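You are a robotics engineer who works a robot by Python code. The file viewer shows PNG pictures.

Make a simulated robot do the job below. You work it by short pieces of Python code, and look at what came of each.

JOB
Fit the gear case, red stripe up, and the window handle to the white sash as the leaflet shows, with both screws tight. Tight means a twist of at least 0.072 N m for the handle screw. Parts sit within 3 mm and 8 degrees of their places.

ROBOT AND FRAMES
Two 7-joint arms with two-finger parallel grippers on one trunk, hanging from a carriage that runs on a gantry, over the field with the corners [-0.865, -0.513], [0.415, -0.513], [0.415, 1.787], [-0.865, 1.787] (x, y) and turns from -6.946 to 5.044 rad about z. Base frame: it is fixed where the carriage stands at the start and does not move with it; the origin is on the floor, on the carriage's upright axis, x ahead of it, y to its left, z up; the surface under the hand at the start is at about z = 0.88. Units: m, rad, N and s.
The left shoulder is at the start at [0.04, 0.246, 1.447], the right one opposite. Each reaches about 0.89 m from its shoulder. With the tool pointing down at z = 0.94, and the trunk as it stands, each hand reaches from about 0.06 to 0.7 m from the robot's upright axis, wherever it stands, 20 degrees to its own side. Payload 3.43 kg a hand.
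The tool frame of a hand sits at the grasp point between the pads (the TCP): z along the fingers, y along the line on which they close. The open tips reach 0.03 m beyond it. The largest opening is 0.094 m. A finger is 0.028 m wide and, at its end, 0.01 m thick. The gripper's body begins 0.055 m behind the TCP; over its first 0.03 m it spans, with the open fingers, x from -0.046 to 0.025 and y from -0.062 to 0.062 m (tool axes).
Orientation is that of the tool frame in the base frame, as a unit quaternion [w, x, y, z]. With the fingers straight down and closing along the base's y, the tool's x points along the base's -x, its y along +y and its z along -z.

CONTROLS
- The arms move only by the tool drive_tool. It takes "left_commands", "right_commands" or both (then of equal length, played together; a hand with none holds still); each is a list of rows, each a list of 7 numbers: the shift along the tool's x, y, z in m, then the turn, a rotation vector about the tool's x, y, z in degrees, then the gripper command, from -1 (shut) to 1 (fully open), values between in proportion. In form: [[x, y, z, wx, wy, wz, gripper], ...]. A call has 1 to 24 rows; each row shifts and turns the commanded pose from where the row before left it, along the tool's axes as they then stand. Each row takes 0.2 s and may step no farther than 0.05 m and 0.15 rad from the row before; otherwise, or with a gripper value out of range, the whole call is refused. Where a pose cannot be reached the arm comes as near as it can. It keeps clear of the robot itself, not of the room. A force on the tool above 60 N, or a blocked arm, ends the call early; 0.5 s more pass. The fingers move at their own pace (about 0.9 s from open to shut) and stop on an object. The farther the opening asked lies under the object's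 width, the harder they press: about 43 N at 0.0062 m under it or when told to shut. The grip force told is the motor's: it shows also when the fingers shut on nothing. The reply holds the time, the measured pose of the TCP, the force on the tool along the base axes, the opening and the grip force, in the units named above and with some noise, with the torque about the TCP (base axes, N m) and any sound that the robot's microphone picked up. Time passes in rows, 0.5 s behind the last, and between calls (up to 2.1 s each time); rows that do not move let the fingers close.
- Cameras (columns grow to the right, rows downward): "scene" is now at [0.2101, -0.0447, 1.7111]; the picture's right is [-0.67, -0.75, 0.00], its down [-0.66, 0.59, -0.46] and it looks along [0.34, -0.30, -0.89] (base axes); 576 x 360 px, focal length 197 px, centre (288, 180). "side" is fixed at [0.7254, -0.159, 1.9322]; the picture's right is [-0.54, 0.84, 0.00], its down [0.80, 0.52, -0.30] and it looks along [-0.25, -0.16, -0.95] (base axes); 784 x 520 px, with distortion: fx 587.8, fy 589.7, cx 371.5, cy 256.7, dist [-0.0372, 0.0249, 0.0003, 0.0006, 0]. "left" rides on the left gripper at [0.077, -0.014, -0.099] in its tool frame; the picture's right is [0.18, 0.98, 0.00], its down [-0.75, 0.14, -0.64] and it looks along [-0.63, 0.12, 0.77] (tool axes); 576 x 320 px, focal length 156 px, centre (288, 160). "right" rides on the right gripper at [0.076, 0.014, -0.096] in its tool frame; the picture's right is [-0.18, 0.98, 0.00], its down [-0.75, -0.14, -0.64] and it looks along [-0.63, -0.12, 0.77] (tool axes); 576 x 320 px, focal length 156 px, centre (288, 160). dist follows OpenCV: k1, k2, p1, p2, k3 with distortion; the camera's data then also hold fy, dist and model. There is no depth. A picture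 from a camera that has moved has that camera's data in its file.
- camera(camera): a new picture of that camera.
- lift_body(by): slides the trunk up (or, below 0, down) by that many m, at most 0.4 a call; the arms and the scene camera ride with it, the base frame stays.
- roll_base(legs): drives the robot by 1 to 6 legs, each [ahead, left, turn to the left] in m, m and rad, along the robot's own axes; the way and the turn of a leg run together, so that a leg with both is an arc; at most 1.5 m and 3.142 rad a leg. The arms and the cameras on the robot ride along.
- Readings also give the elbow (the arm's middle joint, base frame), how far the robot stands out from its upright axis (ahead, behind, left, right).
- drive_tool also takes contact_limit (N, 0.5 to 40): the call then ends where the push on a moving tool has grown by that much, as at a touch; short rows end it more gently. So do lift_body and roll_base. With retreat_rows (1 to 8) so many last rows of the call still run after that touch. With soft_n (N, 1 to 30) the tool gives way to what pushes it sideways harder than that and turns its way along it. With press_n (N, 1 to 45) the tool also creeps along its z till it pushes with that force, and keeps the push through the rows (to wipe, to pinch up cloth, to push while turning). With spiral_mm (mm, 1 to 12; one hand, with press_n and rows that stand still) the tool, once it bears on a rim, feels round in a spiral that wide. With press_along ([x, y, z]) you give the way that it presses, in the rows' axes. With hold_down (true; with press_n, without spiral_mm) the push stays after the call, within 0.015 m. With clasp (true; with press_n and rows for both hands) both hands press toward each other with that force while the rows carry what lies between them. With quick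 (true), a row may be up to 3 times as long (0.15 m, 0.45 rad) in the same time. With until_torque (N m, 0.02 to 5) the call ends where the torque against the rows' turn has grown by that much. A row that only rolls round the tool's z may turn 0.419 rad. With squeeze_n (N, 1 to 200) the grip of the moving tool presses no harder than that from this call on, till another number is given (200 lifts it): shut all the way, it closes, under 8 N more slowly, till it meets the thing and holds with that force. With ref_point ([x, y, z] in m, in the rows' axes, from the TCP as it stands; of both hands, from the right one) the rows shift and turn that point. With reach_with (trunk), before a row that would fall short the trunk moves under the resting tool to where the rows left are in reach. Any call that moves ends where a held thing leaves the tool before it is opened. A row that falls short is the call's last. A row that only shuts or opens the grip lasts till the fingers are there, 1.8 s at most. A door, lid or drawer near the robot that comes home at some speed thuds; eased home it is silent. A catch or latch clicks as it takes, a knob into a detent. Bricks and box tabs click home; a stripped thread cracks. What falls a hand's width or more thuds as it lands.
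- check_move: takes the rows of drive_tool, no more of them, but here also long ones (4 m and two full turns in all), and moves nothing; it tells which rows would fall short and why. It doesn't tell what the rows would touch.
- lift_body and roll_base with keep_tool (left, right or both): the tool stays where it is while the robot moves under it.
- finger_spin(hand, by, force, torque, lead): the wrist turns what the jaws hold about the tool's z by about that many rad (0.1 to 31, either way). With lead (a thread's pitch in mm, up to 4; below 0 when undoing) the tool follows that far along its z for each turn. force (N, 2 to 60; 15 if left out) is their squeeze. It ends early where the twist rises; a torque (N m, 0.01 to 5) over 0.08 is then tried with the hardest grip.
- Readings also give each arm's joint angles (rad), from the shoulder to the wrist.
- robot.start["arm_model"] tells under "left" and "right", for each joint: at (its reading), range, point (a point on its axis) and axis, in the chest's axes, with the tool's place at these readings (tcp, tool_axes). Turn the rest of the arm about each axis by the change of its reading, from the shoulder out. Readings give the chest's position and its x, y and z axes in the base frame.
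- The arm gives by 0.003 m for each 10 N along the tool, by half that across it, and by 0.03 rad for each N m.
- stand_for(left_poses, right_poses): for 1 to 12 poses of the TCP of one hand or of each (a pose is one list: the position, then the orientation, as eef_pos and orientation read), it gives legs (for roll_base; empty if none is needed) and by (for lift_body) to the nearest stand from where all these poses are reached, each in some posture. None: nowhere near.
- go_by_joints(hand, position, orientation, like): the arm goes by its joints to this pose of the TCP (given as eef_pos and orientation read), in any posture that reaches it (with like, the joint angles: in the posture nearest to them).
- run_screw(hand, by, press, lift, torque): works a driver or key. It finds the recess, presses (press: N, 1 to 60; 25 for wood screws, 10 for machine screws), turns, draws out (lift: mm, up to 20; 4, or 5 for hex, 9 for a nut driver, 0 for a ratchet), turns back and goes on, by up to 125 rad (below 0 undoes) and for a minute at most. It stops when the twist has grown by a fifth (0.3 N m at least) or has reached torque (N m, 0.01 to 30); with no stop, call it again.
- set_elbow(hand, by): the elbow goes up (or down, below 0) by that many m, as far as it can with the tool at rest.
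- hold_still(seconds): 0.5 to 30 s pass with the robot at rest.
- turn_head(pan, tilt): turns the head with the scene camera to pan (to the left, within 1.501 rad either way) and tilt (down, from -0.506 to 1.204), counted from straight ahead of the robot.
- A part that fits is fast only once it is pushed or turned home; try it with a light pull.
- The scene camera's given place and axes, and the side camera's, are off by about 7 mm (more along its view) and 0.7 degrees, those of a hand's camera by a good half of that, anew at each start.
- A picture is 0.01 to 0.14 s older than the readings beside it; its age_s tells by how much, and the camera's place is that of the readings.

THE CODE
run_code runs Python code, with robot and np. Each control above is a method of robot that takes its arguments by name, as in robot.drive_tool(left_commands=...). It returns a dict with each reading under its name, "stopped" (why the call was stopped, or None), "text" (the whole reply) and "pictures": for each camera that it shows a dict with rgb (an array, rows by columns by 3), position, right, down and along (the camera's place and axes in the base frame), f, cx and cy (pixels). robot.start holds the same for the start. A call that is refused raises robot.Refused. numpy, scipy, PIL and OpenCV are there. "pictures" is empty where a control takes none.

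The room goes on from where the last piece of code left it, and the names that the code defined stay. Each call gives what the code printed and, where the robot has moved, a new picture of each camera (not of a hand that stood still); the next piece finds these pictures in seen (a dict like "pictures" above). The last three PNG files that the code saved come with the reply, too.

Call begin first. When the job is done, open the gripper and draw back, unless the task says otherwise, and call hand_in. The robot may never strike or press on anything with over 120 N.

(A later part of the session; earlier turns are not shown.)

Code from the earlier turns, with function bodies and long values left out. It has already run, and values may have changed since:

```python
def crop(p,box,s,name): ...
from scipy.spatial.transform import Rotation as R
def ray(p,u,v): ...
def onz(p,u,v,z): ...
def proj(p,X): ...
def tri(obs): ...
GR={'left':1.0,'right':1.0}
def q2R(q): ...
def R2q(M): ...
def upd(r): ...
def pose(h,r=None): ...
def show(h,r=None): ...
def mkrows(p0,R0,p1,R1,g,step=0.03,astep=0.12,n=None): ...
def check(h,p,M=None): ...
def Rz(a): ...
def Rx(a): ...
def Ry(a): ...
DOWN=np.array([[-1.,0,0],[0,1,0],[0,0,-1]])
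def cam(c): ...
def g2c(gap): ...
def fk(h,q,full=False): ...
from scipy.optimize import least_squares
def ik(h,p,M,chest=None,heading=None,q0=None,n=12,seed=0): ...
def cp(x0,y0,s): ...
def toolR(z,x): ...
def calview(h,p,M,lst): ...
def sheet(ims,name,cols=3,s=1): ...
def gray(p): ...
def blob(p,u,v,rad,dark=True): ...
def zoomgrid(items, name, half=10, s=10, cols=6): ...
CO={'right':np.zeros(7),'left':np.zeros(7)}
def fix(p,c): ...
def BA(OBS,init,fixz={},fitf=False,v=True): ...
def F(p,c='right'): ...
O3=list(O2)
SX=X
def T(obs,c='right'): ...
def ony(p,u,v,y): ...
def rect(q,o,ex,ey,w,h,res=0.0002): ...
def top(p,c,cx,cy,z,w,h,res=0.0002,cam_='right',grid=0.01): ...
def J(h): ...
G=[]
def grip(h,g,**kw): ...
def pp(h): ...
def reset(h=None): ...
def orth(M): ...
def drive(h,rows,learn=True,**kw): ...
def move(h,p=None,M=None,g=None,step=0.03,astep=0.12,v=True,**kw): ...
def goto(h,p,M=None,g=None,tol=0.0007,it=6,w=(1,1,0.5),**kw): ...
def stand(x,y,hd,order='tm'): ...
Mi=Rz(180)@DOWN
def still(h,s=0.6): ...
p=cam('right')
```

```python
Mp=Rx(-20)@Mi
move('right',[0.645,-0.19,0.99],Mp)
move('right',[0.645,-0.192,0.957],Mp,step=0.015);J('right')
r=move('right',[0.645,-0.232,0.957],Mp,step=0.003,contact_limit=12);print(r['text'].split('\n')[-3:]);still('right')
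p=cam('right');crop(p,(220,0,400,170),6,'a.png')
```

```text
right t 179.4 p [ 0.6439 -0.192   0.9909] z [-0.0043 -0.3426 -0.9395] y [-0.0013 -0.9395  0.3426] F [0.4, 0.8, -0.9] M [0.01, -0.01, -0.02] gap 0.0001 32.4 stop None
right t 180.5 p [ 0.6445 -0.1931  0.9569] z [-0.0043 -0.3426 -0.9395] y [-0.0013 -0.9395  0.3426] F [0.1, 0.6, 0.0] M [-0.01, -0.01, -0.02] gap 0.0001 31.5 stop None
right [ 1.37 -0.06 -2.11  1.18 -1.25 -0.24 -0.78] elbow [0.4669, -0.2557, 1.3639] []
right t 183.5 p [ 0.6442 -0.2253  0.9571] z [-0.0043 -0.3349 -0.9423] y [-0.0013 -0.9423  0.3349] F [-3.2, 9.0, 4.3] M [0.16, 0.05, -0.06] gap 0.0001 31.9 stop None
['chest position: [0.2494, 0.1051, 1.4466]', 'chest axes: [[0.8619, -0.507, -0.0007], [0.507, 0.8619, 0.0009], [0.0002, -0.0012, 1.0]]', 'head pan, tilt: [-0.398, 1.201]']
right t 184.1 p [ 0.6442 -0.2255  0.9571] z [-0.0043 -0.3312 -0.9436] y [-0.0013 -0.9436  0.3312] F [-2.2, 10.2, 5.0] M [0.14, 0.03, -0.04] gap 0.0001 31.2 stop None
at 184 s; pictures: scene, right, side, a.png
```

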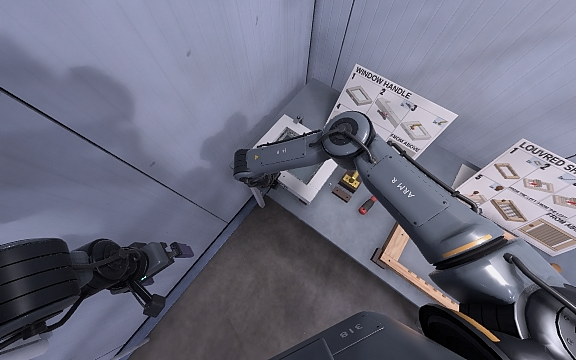

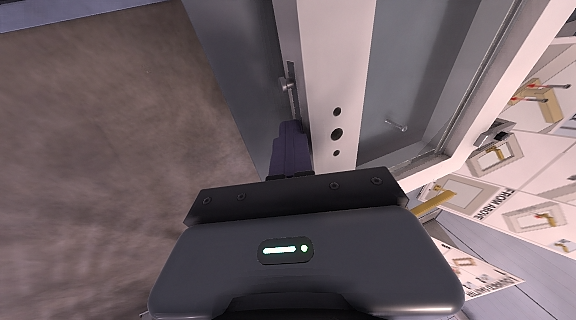

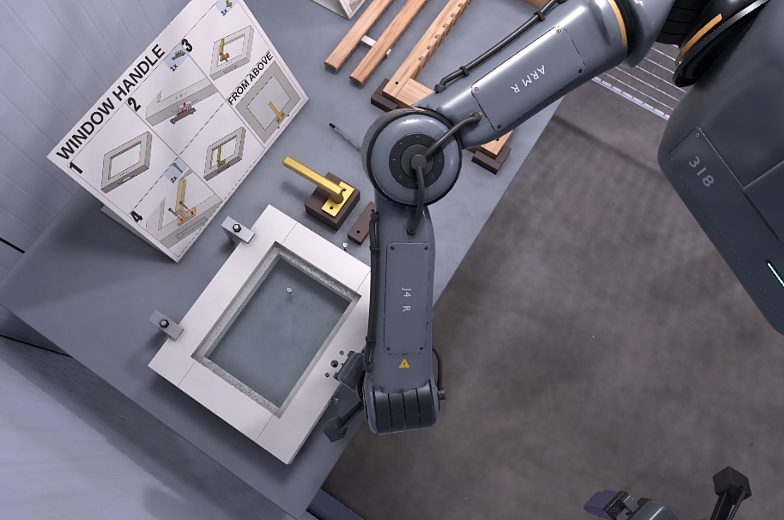

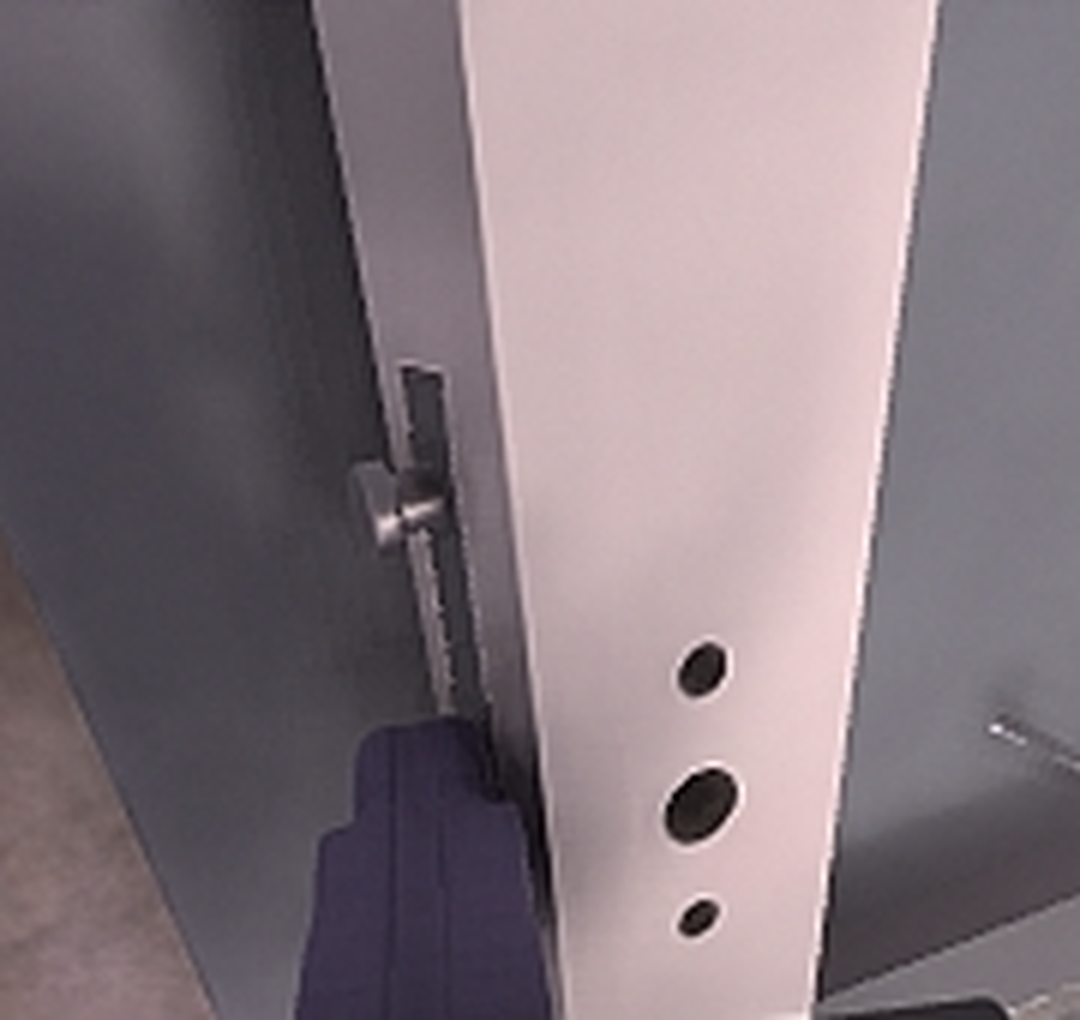

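```python
move('right',[0.645,-0.205,0.957],Mp,step=0.01)
move('right',[0.64,-0.205,1.01],Mp,step=0.02)
GR['right']=1.0
H=[]
calview('right',[0.569,-0.254,1.0],Mi,H)
calview('right',[0.569,-0.225,0.997],Mi,H)
print(F(H[0])['position'])
crop(H[0],(220,0,340,80),10,'a.png')
crop(H[1],(220,0,380,120),8,'b.png')
```

```text
right t 185.1 p [ 0.6445 -0.2048  0.9562] z [-0.0027 -0.3426 -0.9395] y [-0.0036 -0.9395  0.3426] F [-0.5, 0.1, 0.1] M [0.01, 0.04, 0.02] gap 0.0001 31.3 stop None
right t 186.2 p [ 0.6398 -0.2058  1.0087] z [-0.0027 -0.3426 -0.9395] y [-0.0036 -0.9395  0.3426] F [0.7, -0.7, 0.1] M [-0.04, -0.01, 0.0] gap 0.0001 31.7 stop None
[ 0.5702 -0.2549  1.0001] [ 1.47  0.46 -2.03  1.63 -1.07 -0.12 -0.94] []
[ 0.5696 -0.2258  0.9968] [ 1.45  0.41 -2.02  1.64 -1.09 -0.14 -0.88] []
[ 0.6504 -0.2655  1.1112]
at 189 s; pictures: scene, right, side, a.png, b.png
```

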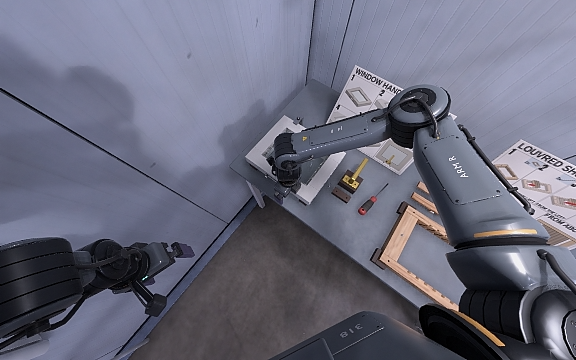

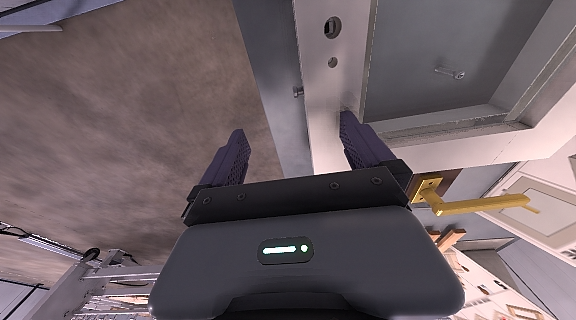

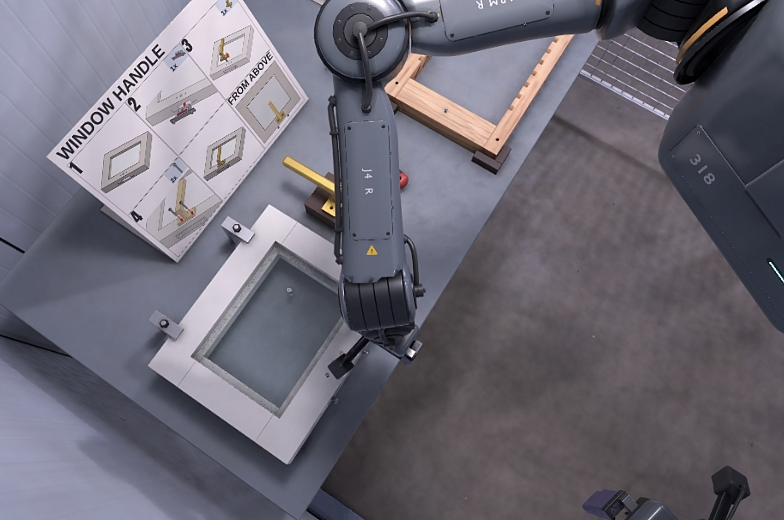

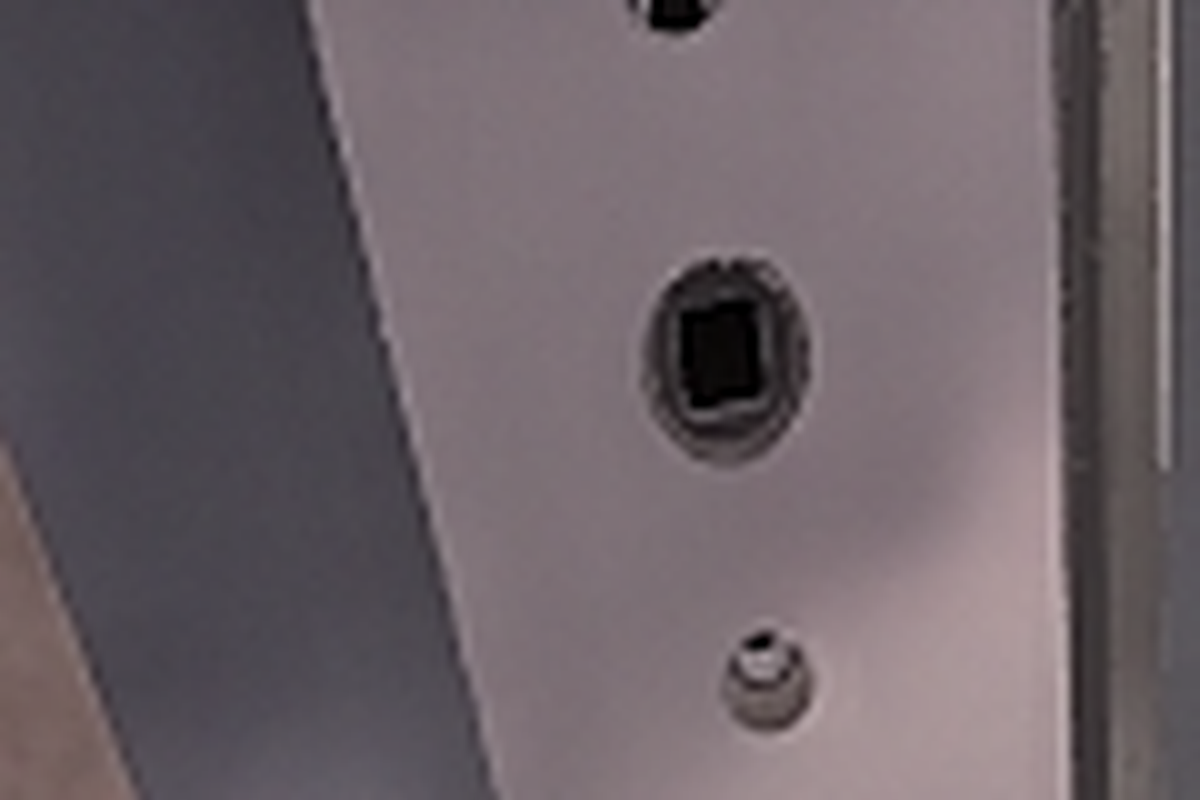

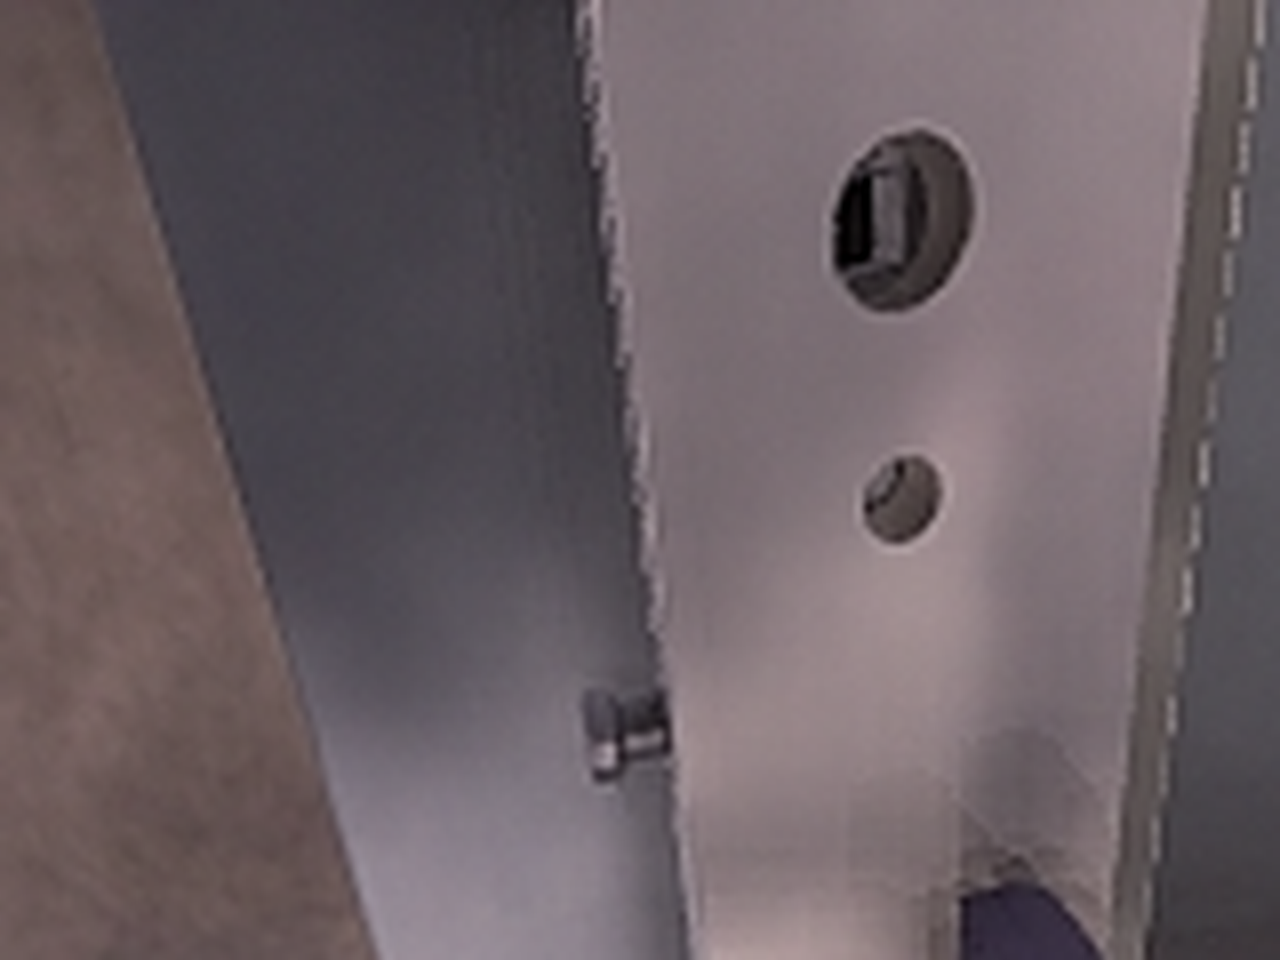

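```python
move('right',[0.50,-0.28,1.08],Mi)
HV=[]
calview('right',[0.385,-0.44,1.06],Rz(180)@DOWN,HV)
calview('right',[0.39,-0.41,1.05],Rz(270)@DOWN,HV)
calview('right',[0.39,-0.47,1.05],Rz(270)@DOWN,HV)
calview('right',[0.41,-0.41,1.05],Rz(90)@DOWN,HV)
calview('right',[0.43,-0.44,1.05],Rz(0)@DOWN,HV)
sheet([np.asarray(p['rgb'])[:180,130:450] for p in HV],'a.png',cols=2,s=2.5)
```

```text
right t 190.4 p [ 0.5015 -0.279   1.0794] z [-0.002  0.004 -1.   ] y [-0.002 -1.    -0.004] F [-0.4, -0.5, -0.5] M [-0.03, 0.02, 0.0] gap 0.0936 0.1 stop None
[ 0.3833 -0.4423  1.0623] [ 1.68  1.21 -2.12  1.92 -1.13 -0.11 -1.43] []
[ 0.3901 -0.4105  1.0506] [ 1.68  1.15 -2.17  1.97 -1.1  -0.14 -2.9 ] []
[ 0.3898 -0.4708  1.0515] [ 1.9   1.1  -2.47  1.82 -0.96  0.   -3.01] []
[ 0.4099 -0.4105  1.0501] [ 1.48  1.13 -1.9   1.92 -1.2  -0.18  0.22] []
[ 0.4289 -0.4397  1.0513] [ 1.4   1.11 -1.77  1.78 -1.24 -0.15  1.7 ] []
at 208 s; pictures: scene, right, side, a.png
```

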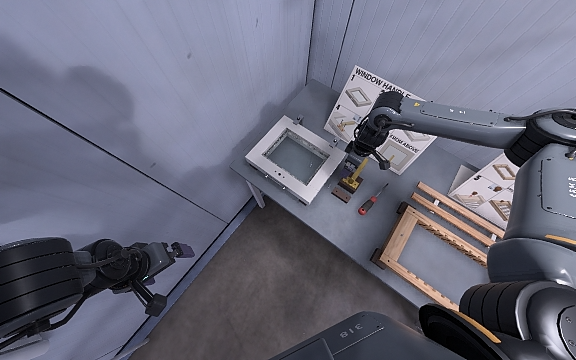

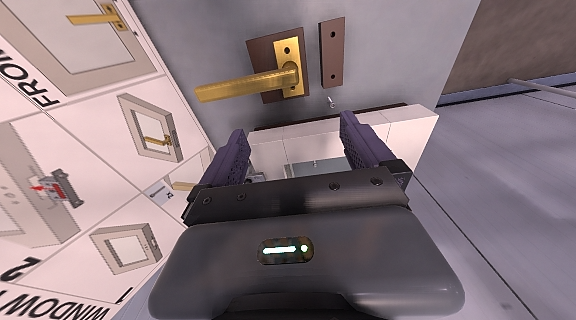

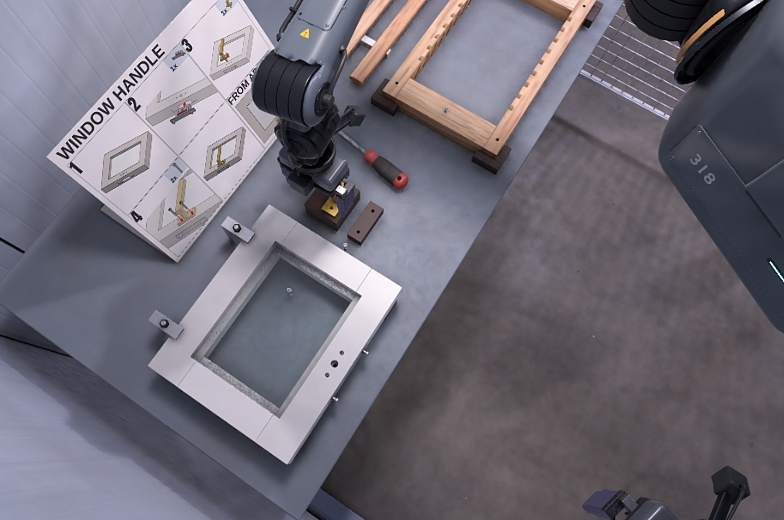

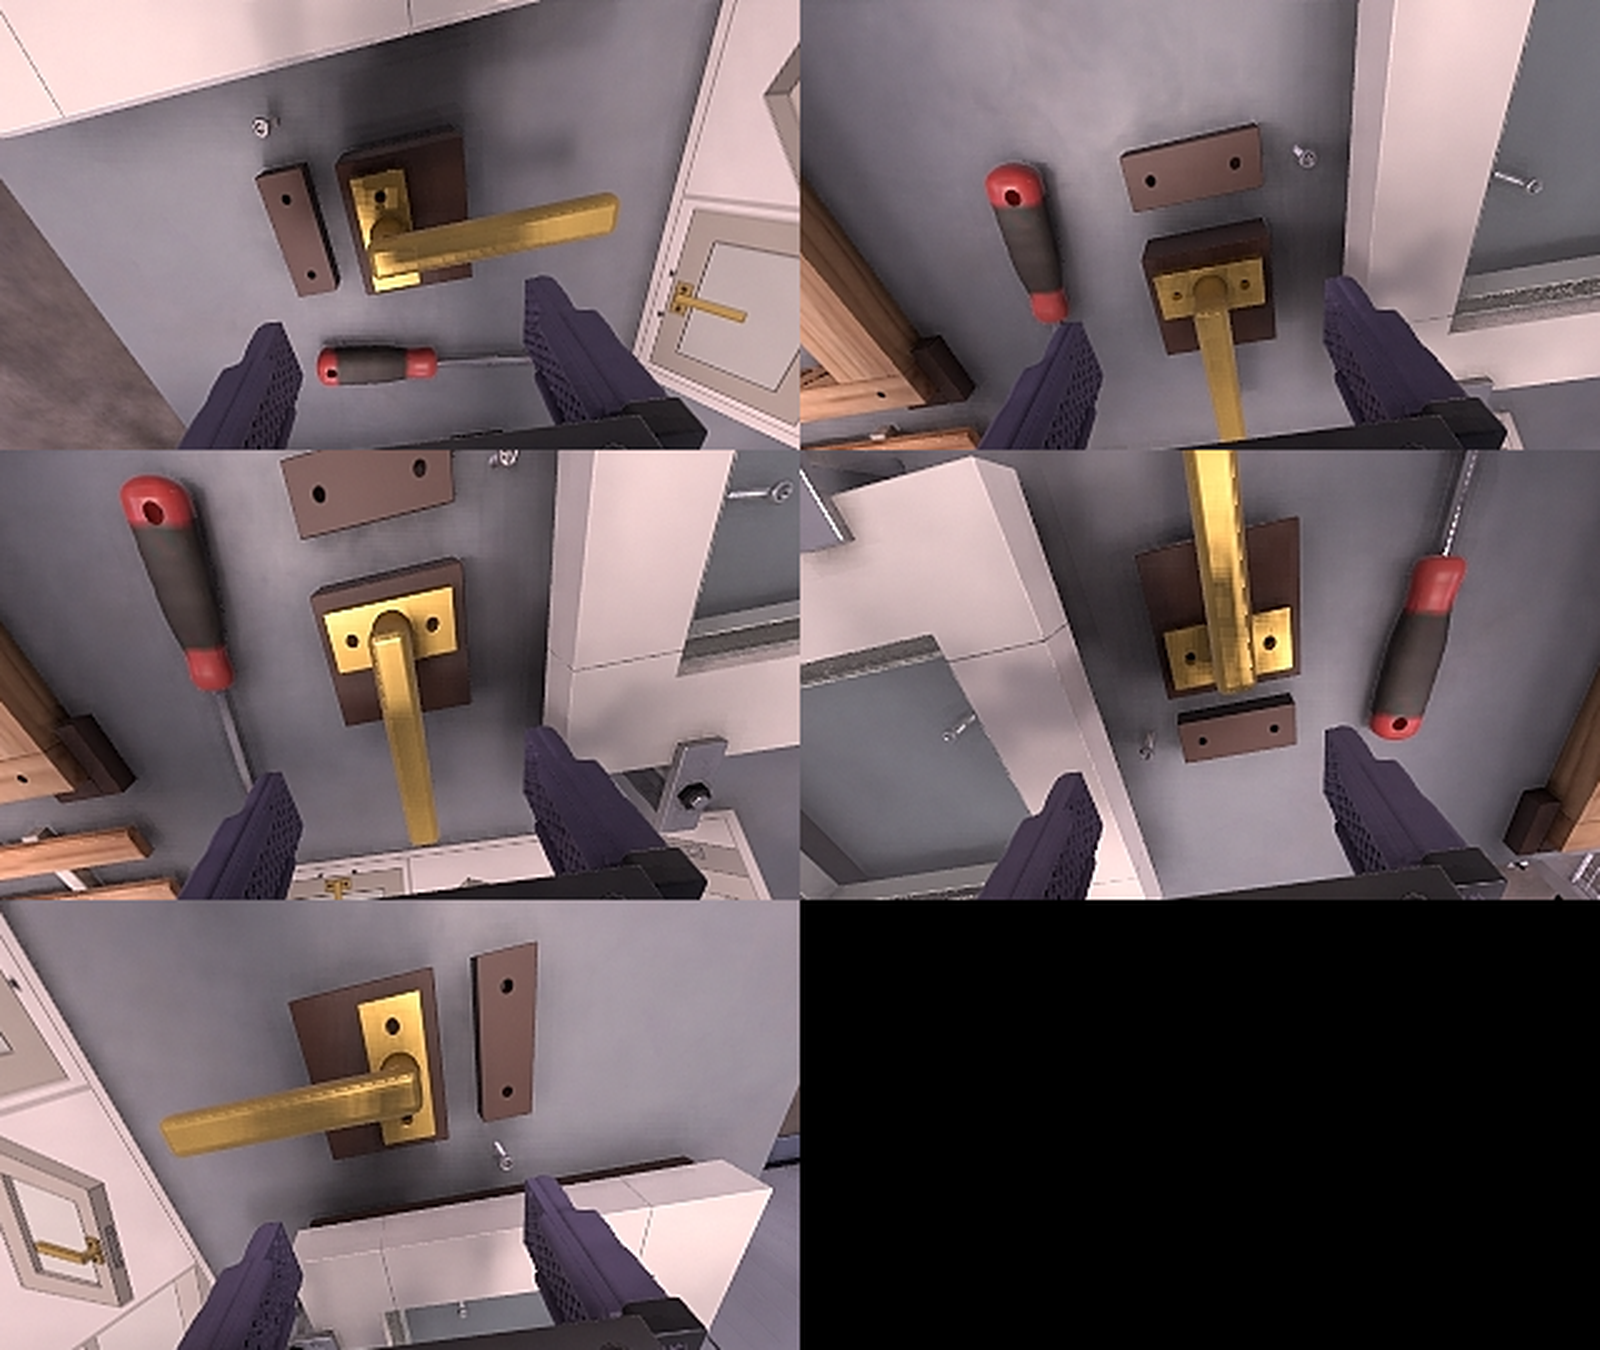

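```python
def sh(k,x,y): return (130+(x-800*(k%2))/2.5,(y-450*(k//2))/2.5)
pts={'holdA':{0:(311,275),1:(1150,181),2:(319,494),3:(1274,729),4:(506,986)},
     'holdB':{0:(286,199),1:(1235,162),2:(419,468),3:(1202,741),4:(507,1091)},
     'roseA':{1:(1177,296),2:(352,641),3:(1270,642),4:(392,1026)},
     'roseB':{0:(380,197),1:(1245,285),2:(432,624),3:(1190,657)}}
O4=list(O3);init4=dict(SX)
for n,d in pts.items():
    ob=[]
    for k,xy in d.items():
        uv=sh(k,*xy);b=blob(HV[k],*uv,4.5)
        if np.linalg.norm(np.array(b)-uv)>0.8: b=uv
        ob.append((HV[k],*b));O4.append((HV[k],n,b))
    init4[n],e=T(ob);print(n,init4[n],e)
for n,d in {'s1':{0:(261,127),1:(1307,159),4:(506,1163)},'s2':{1:(1533,186),2:(780,492),3:(950,737),4:(463,1311)}}.items():
    ob=[(HV[k],*sh(k,*xy)) for k,xy in d.items()];init4[n],e=T(ob);print(n,init4[n],e)
    O4+=[(o[0],n,o[1:]) for o in ob]
O4+=[(G[-1],'h0',(403.25,102.69)),(G[-1],'h1',(413.37,68.40)),(G[-1],'h2',(426.55,23.44))]
c,X,e=BA(O4,init4,{k:0.96 for k in SX});CO['right']=c;SX4=X
print('lever end',T([(HV[0],*sh(0,616,214)),(HV[2],*sh(2,425,843)),(HV[4],*sh(4,168,1137))]))
print('lever neck end',T([(HV[0],*sh(0,374,262)),(HV[2],*sh(2,388,636)),(HV[3],*sh(3,1237,690)),(HV[4],*sh(4,417,1093))]))
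sheet([top(p,'right',0.39,-0.475,0.975,0.08,0.18,res=0.00025) for p in HV],'a.png',cols=5)
sheet([top(p,'right',0.39,-0.425,X['roseA'][2],0.09,0.06,res=0.0002) for p in HV],'b.png',cols=3)
```

```text
holdA [ 0.3651 -0.3738  0.9046] [0.0004, 0.0006, 0.0017, 0.0004, 0.0009]
holdB [ 0.4146 -0.374   0.9048] [0.0004, 0.0006, 0.0016, 0.0003, 0.0009]
roseA [ 0.3685 -0.4342  0.9318] [0.0004, 0.0014, 0.0005, 0.0009]
roseB [ 0.4111 -0.4346  0.9323] [0.0004, 0.0007, 0.0012, 0.0003]
s1 [ 0.4525 -0.3769  0.9159] [0.0004, 0.0008, 0.0005]
s2 [ 0.5757 -0.4138  0.9162] [0.0005, 0.0014, 0.0009, 0.0015]
cam [-0.0033  0.0065 -0.0142 -0.005  -0.002  -0.0008  0.    ] sd [0.0003 0.0004 0.0002 0.0021 0.0011 0.0012 0.0001] rms 0.5920482046884107
BL [ 0.4736 -0.5233  0.9601]
BR [ 0.8161 -0.5258  0.96  ]
FL [ 0.4748 -0.2432  0.9598]
FR [ 0.8147 -0.2437  0.9598]
h0 [ 0.6236 -0.2681  0.9601]
h1 [ 0.645  -0.2682  0.9599]
h2 [ 0.6663 -0.2682  0.96  ]
holdA [ 0.3647 -0.3738  0.9039]
holdB [ 0.4145 -0.374   0.9043]
roseA [ 0.3682 -0.4343  0.9312]
roseB [ 0.4111 -0.4346  0.932 ]
s1 [ 0.4526 -0.3768  0.9155]
s2 [ 0.5761 -0.4139  0.916 ]
lever end (array([ 0.3893, -0.5497,  0.9655]), [0.0003, 0.0015, 0.0013])
lever neck end (array([ 0.3904, -0.4274,  0.9723]), [0.0005, 0.001, 0.0006, 0.0009])
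at 208 s; pictures: a.png, b.png
```

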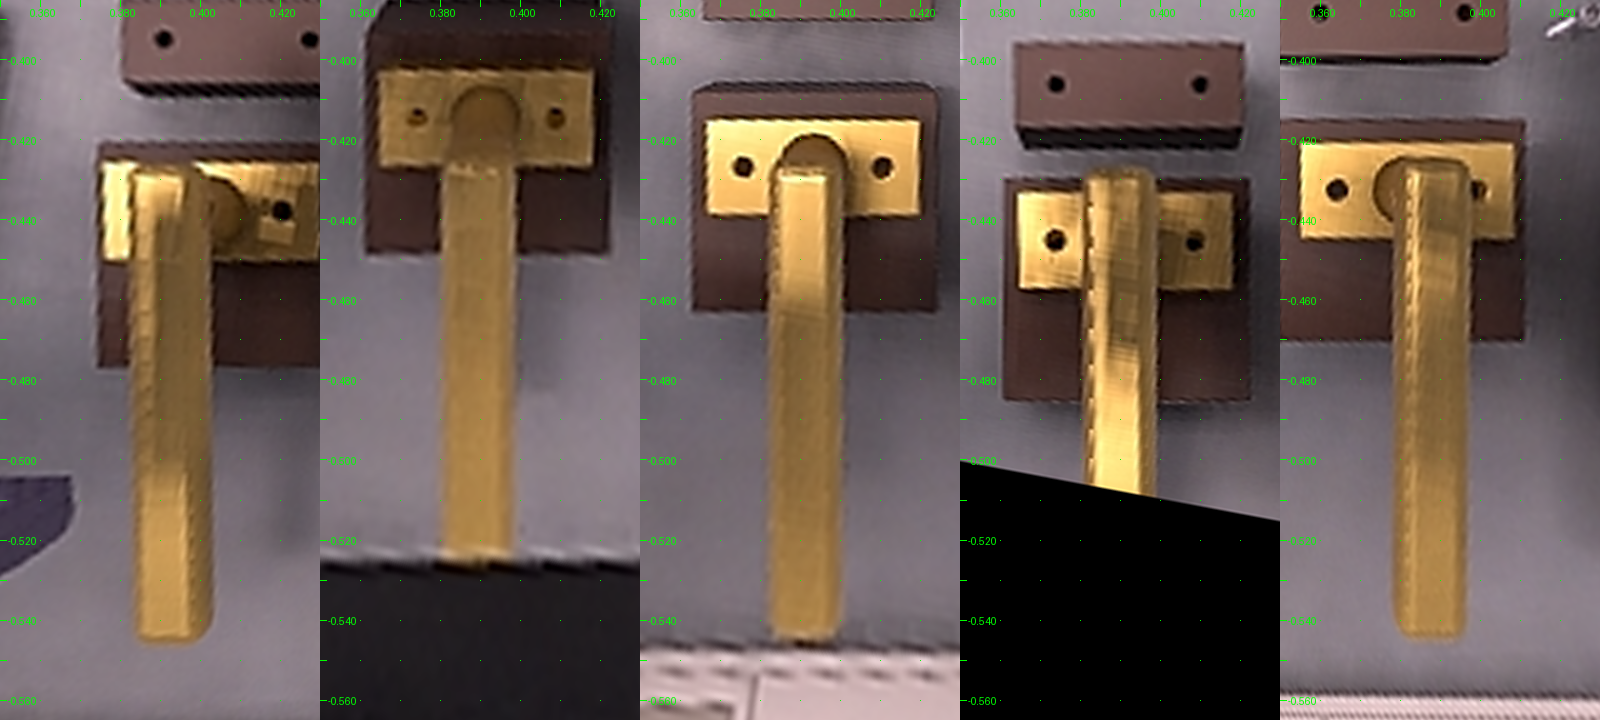

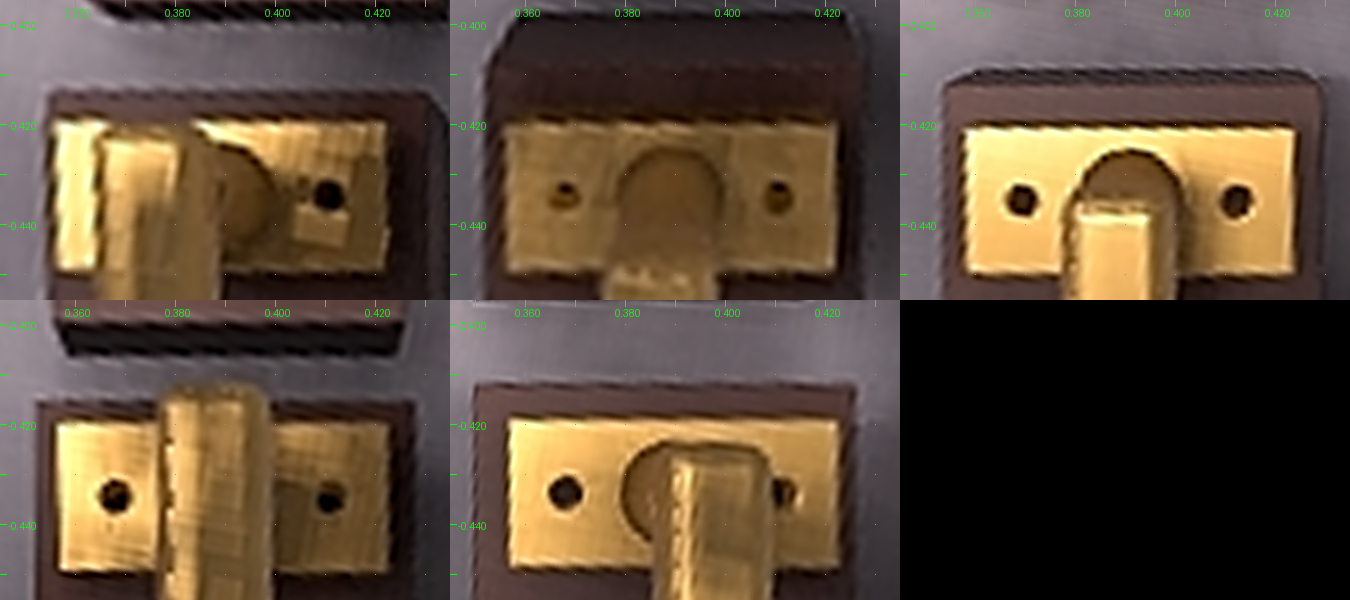

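```python
reset()
move('right',[0.40,-0.42,1.06],Rz(130)@DOWN,g=g2c(0.045))
Mh=Rz(270)@DOWN
move('right',[0.39,-0.43,1.05],Mh);J('right')
ph=np.array([0.3897,-0.4615,0.983])
goto('right',ph+[0,0,0.035],Mh,it=1);J('right')
goto('right',ph,Mh,step=0.012,tol=0.0008);J('right')
p=cam('right');crop(p,(220,20,380,170),6,'a.png')
```

```text
right t 212.3 p [ 0.4015 -0.4202  1.0596] z [ 0.0036 -0.0017 -1.    ] y [-0.7667 -0.6421 -0.0017] F [0.4, 0.1, -0.4] M [0.02, 0.0, -0.02] gap 0.0448 0.0 stop None
right t 216.8 p [ 0.3913 -0.4306  1.0503] z [-0.0014 -0.0014 -1.    ] y [ 1.     -0.0057 -0.0014] F [0.1, 0.3, 0.3] M [-0.01, 0.01, 0.01] gap 0.0448 0.1 stop None
right [ 1.62  1.18 -2.08  1.92 -1.12 -0.13 -2.97] elbow [0.1405, -0.4708, 1.4426] []
right t 218.5 p [ 0.389  -0.4618  1.0173] z [ 0.  0. -1.] y [1.     0.0028 0.    ] F [-0.7, 0.2, 0.7] M [0.01, 0.0, 0.03] gap 0.0448 0.0 stop None
right [ 1.74  1.07 -2.41  1.78 -0.88 -0.05 -3.02] elbow [0.1708, -0.4688, 1.4643] []
right t 221.7 p [ 0.3897 -0.4614  0.9829] z [ 0.  0. -1.] y [1.     0.0028 0.    ] F [0.2, 0.3, 0.4] M [-0.01, -0.04, -0.03] gap 0.0448 0.0 stop None
right [ 1.68  1.02 -2.44  1.72 -0.8  -0.05 -3.02] elbow [0.1864, -0.4684, 1.4496] []
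at 222 s; pictures: scene, right, side, a.png
```

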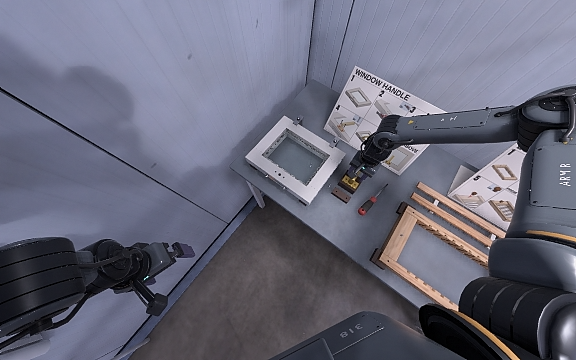

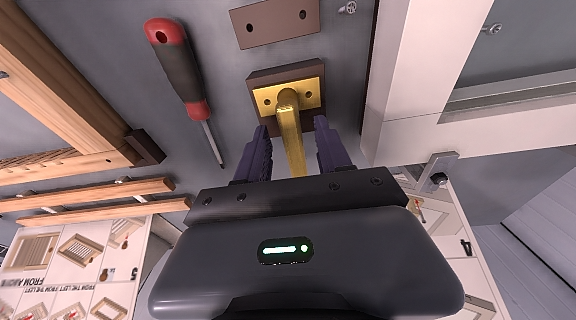

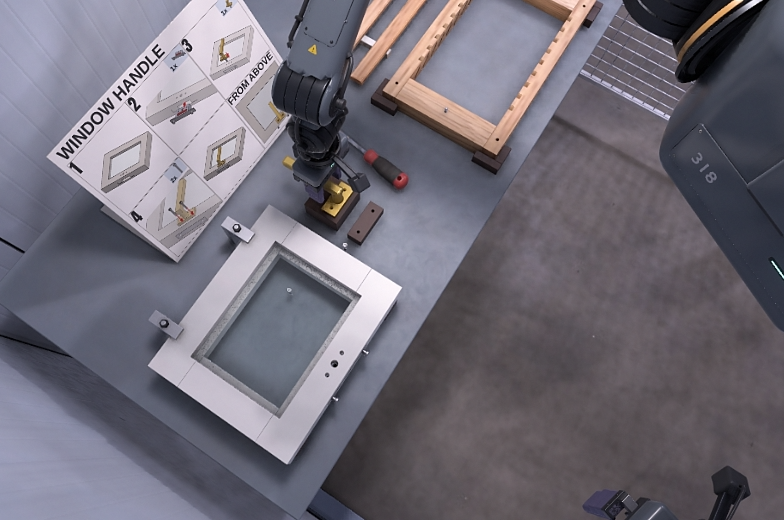

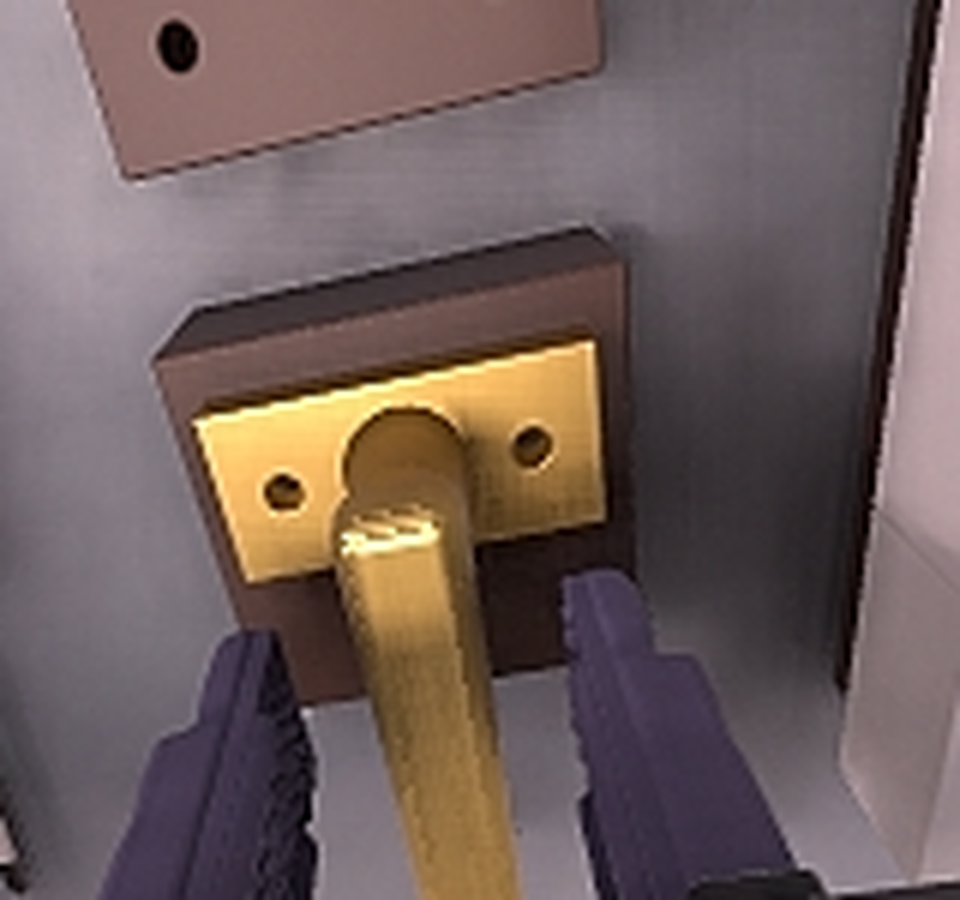

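```python
def rose(p,z):
    q=F(p);A=onz(q,*blob(p,267.3,102,5),z);Bq=onz(q,*blob(p,308.6,94.5,5),z);return A,Bq
print(rose(p,0.9315))
grip('right',-1,squeeze_n=45)
p=cam('right');t0,M0=pose('right');A0,B0=rose(p,0.9315);print(A0,B0)
locA=M0.T@(A0-t0);locB=M0.T@(B0-t0);print(locA,locB)
r=move('right',ph+[0,0,0.06],Mh,step=0.004,contact_limit=10);still('right');J('right')
p=cam('right');crop(p,(220,20,380,170),6,'a.png')
print(blob(p,267.3,102,5),blob(p,308.6,94.5,5))
```

```text
(array([ 0.3679, -0.4337,  0.9315]), array([ 0.411 , -0.4338,  0.9315]))
right t 222.8 p [ 0.39   -0.4614  0.983 ] z [-0.0014  0.0014 -1.    ] y [ 1.     -0.0057 -0.0014] F [1.4, -0.2, -0.7] M [-0.01, 0.01, -0.01] gap 0.0182 43.0 stop None
[ 0.3696 -0.4332  0.9315] [ 0.4122 -0.4336  0.9315]
[ 0.028  -0.0205  0.0516] [0.0279 0.0221 0.0515]
right t 226.4 p [ 0.3893 -0.4626  1.0431] z [ 0.  0. -1.] y [ 1.     -0.0057  0.    ] F [0.4, -0.5, -0.9] M [-0.04, -0.01, 0.01] gap 0.0182 43.1 stop None
right t 227.0 p [ 0.3893 -0.4627  1.0429] z [-0.0014  0.0014 -1.    ] y [ 1.     -0.0057 -0.0014] F [0.3, -0.4, -0.8] M [-0.01, -0.05, -0.01] gap 0.0182 42.9 stop None
right [ 1.81  1.12 -2.36  1.83 -0.99 -0.04 -3.01] elbow [0.1532, -0.469, 1.468] []
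(268.45186090225565, 97.11590852130325) (306.51687289088864, 89.87773012748406)
at 227 s; pictures: scene, right, side, a.png
```

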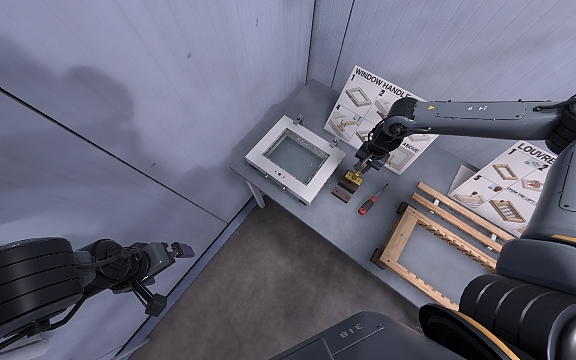

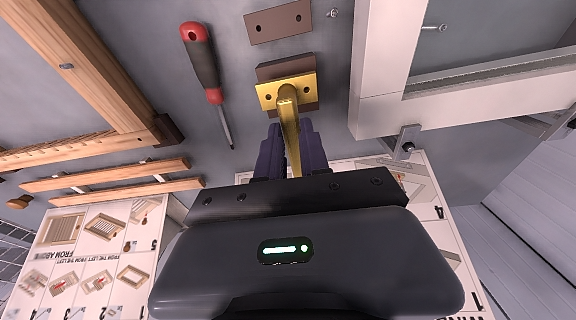

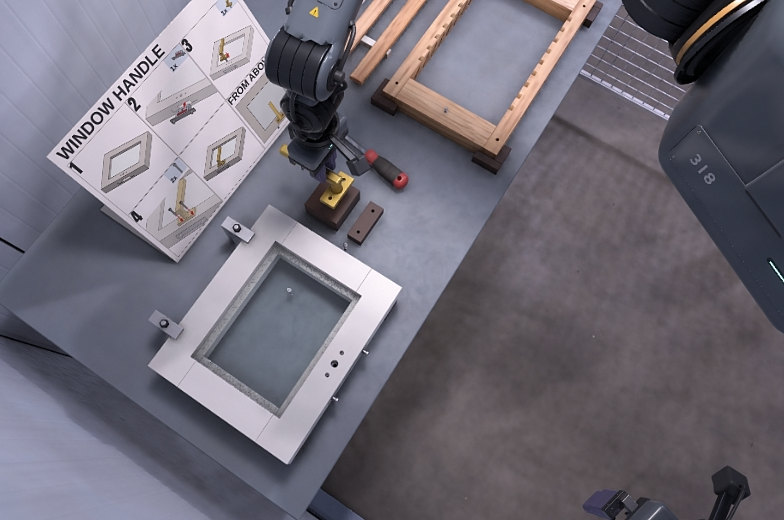

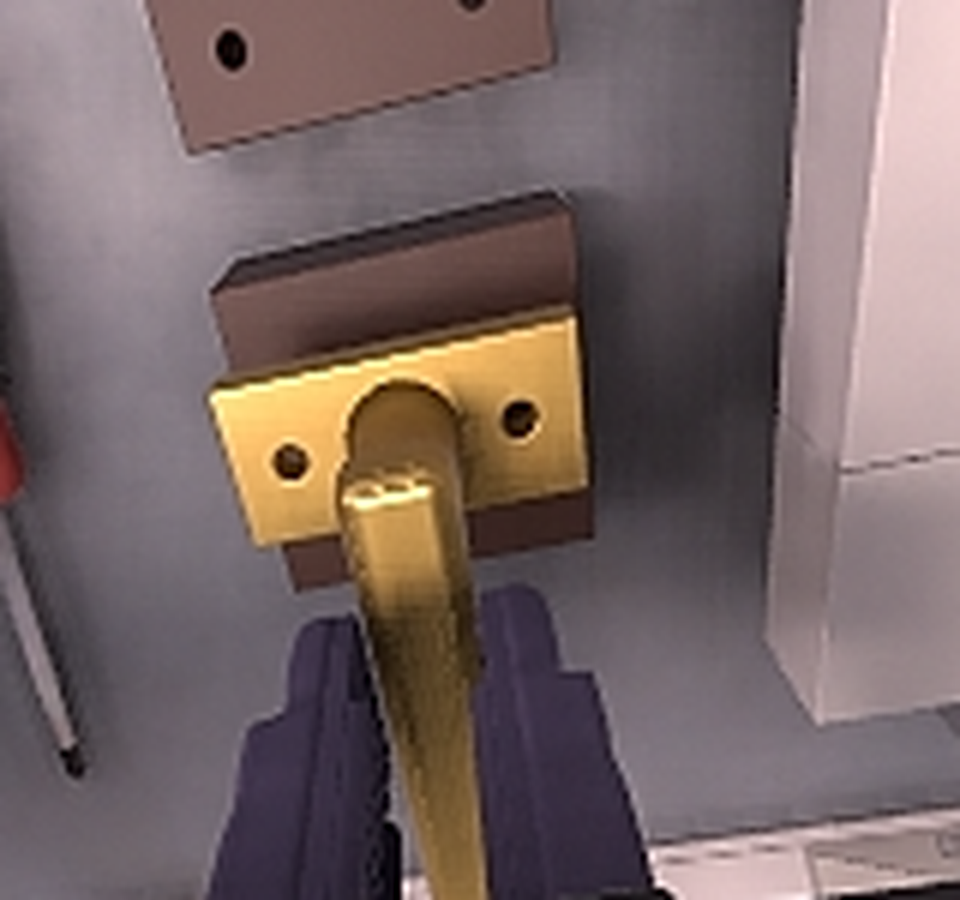

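```python
def pnp(p,model,uv,T0,c='right',v=True):
    q=F(p,c) if c else p
    def f(x):
        M=R.from_rotvec(x[3:]).as_matrix()@T0[1]
        return np.concatenate([proj(q,T0[0]+x[:3]+M@m)-np.array(w) for m,w in zip(model,uv)])
    s=least_squares(f,np.zeros(6),x_scale=[.001]*3+[.02]*3)
    if v: print('res',np.round(s.fun,2))
    return T0[0]+s.x[:3],R.from_rotvec(s.x[3:]).as_matrix()@T0[1]
a=cp(220,20,6)
model=np.array([[-.0215,0,0],[.0215,0,0],[-.033,.015,0],[.033,.015,0],[-.033,-.015,0],[.033,-.015,0]])
uv=[(268.45,97.12),(306.52,89.88),a(211,394),a(577,319),a(257,546),a(587,487)]
t,M=pose('right')
c0,R0=pnp(p,model,uv,(t+[0,0.028,-0.0515],np.eye(3)));print(c0,c0-t,np.degrees(R.from_matrix(R0).as_rotvec()))
crop(cam('side'),(280,110,400,250),8,'a.png')
sc=cam('scene');crop(sc,(325,130,405,210),12,'b.png')
lf=cam('left');crop(lf,(0,0,200,200),5,'c.png')
```

```text
res [ 0.38  0.05 -0.01  0.11 -0.33 -0.13  0.   -0.05  0.12  0.03 -0.13  0.01]
[ 0.3895 -0.4355  0.9724] [ 0.0002  0.0272 -0.0705] [ 3.9677 -0.211  -0.3322]
at 227 s; pictures: a.png, b.png, c.png
```

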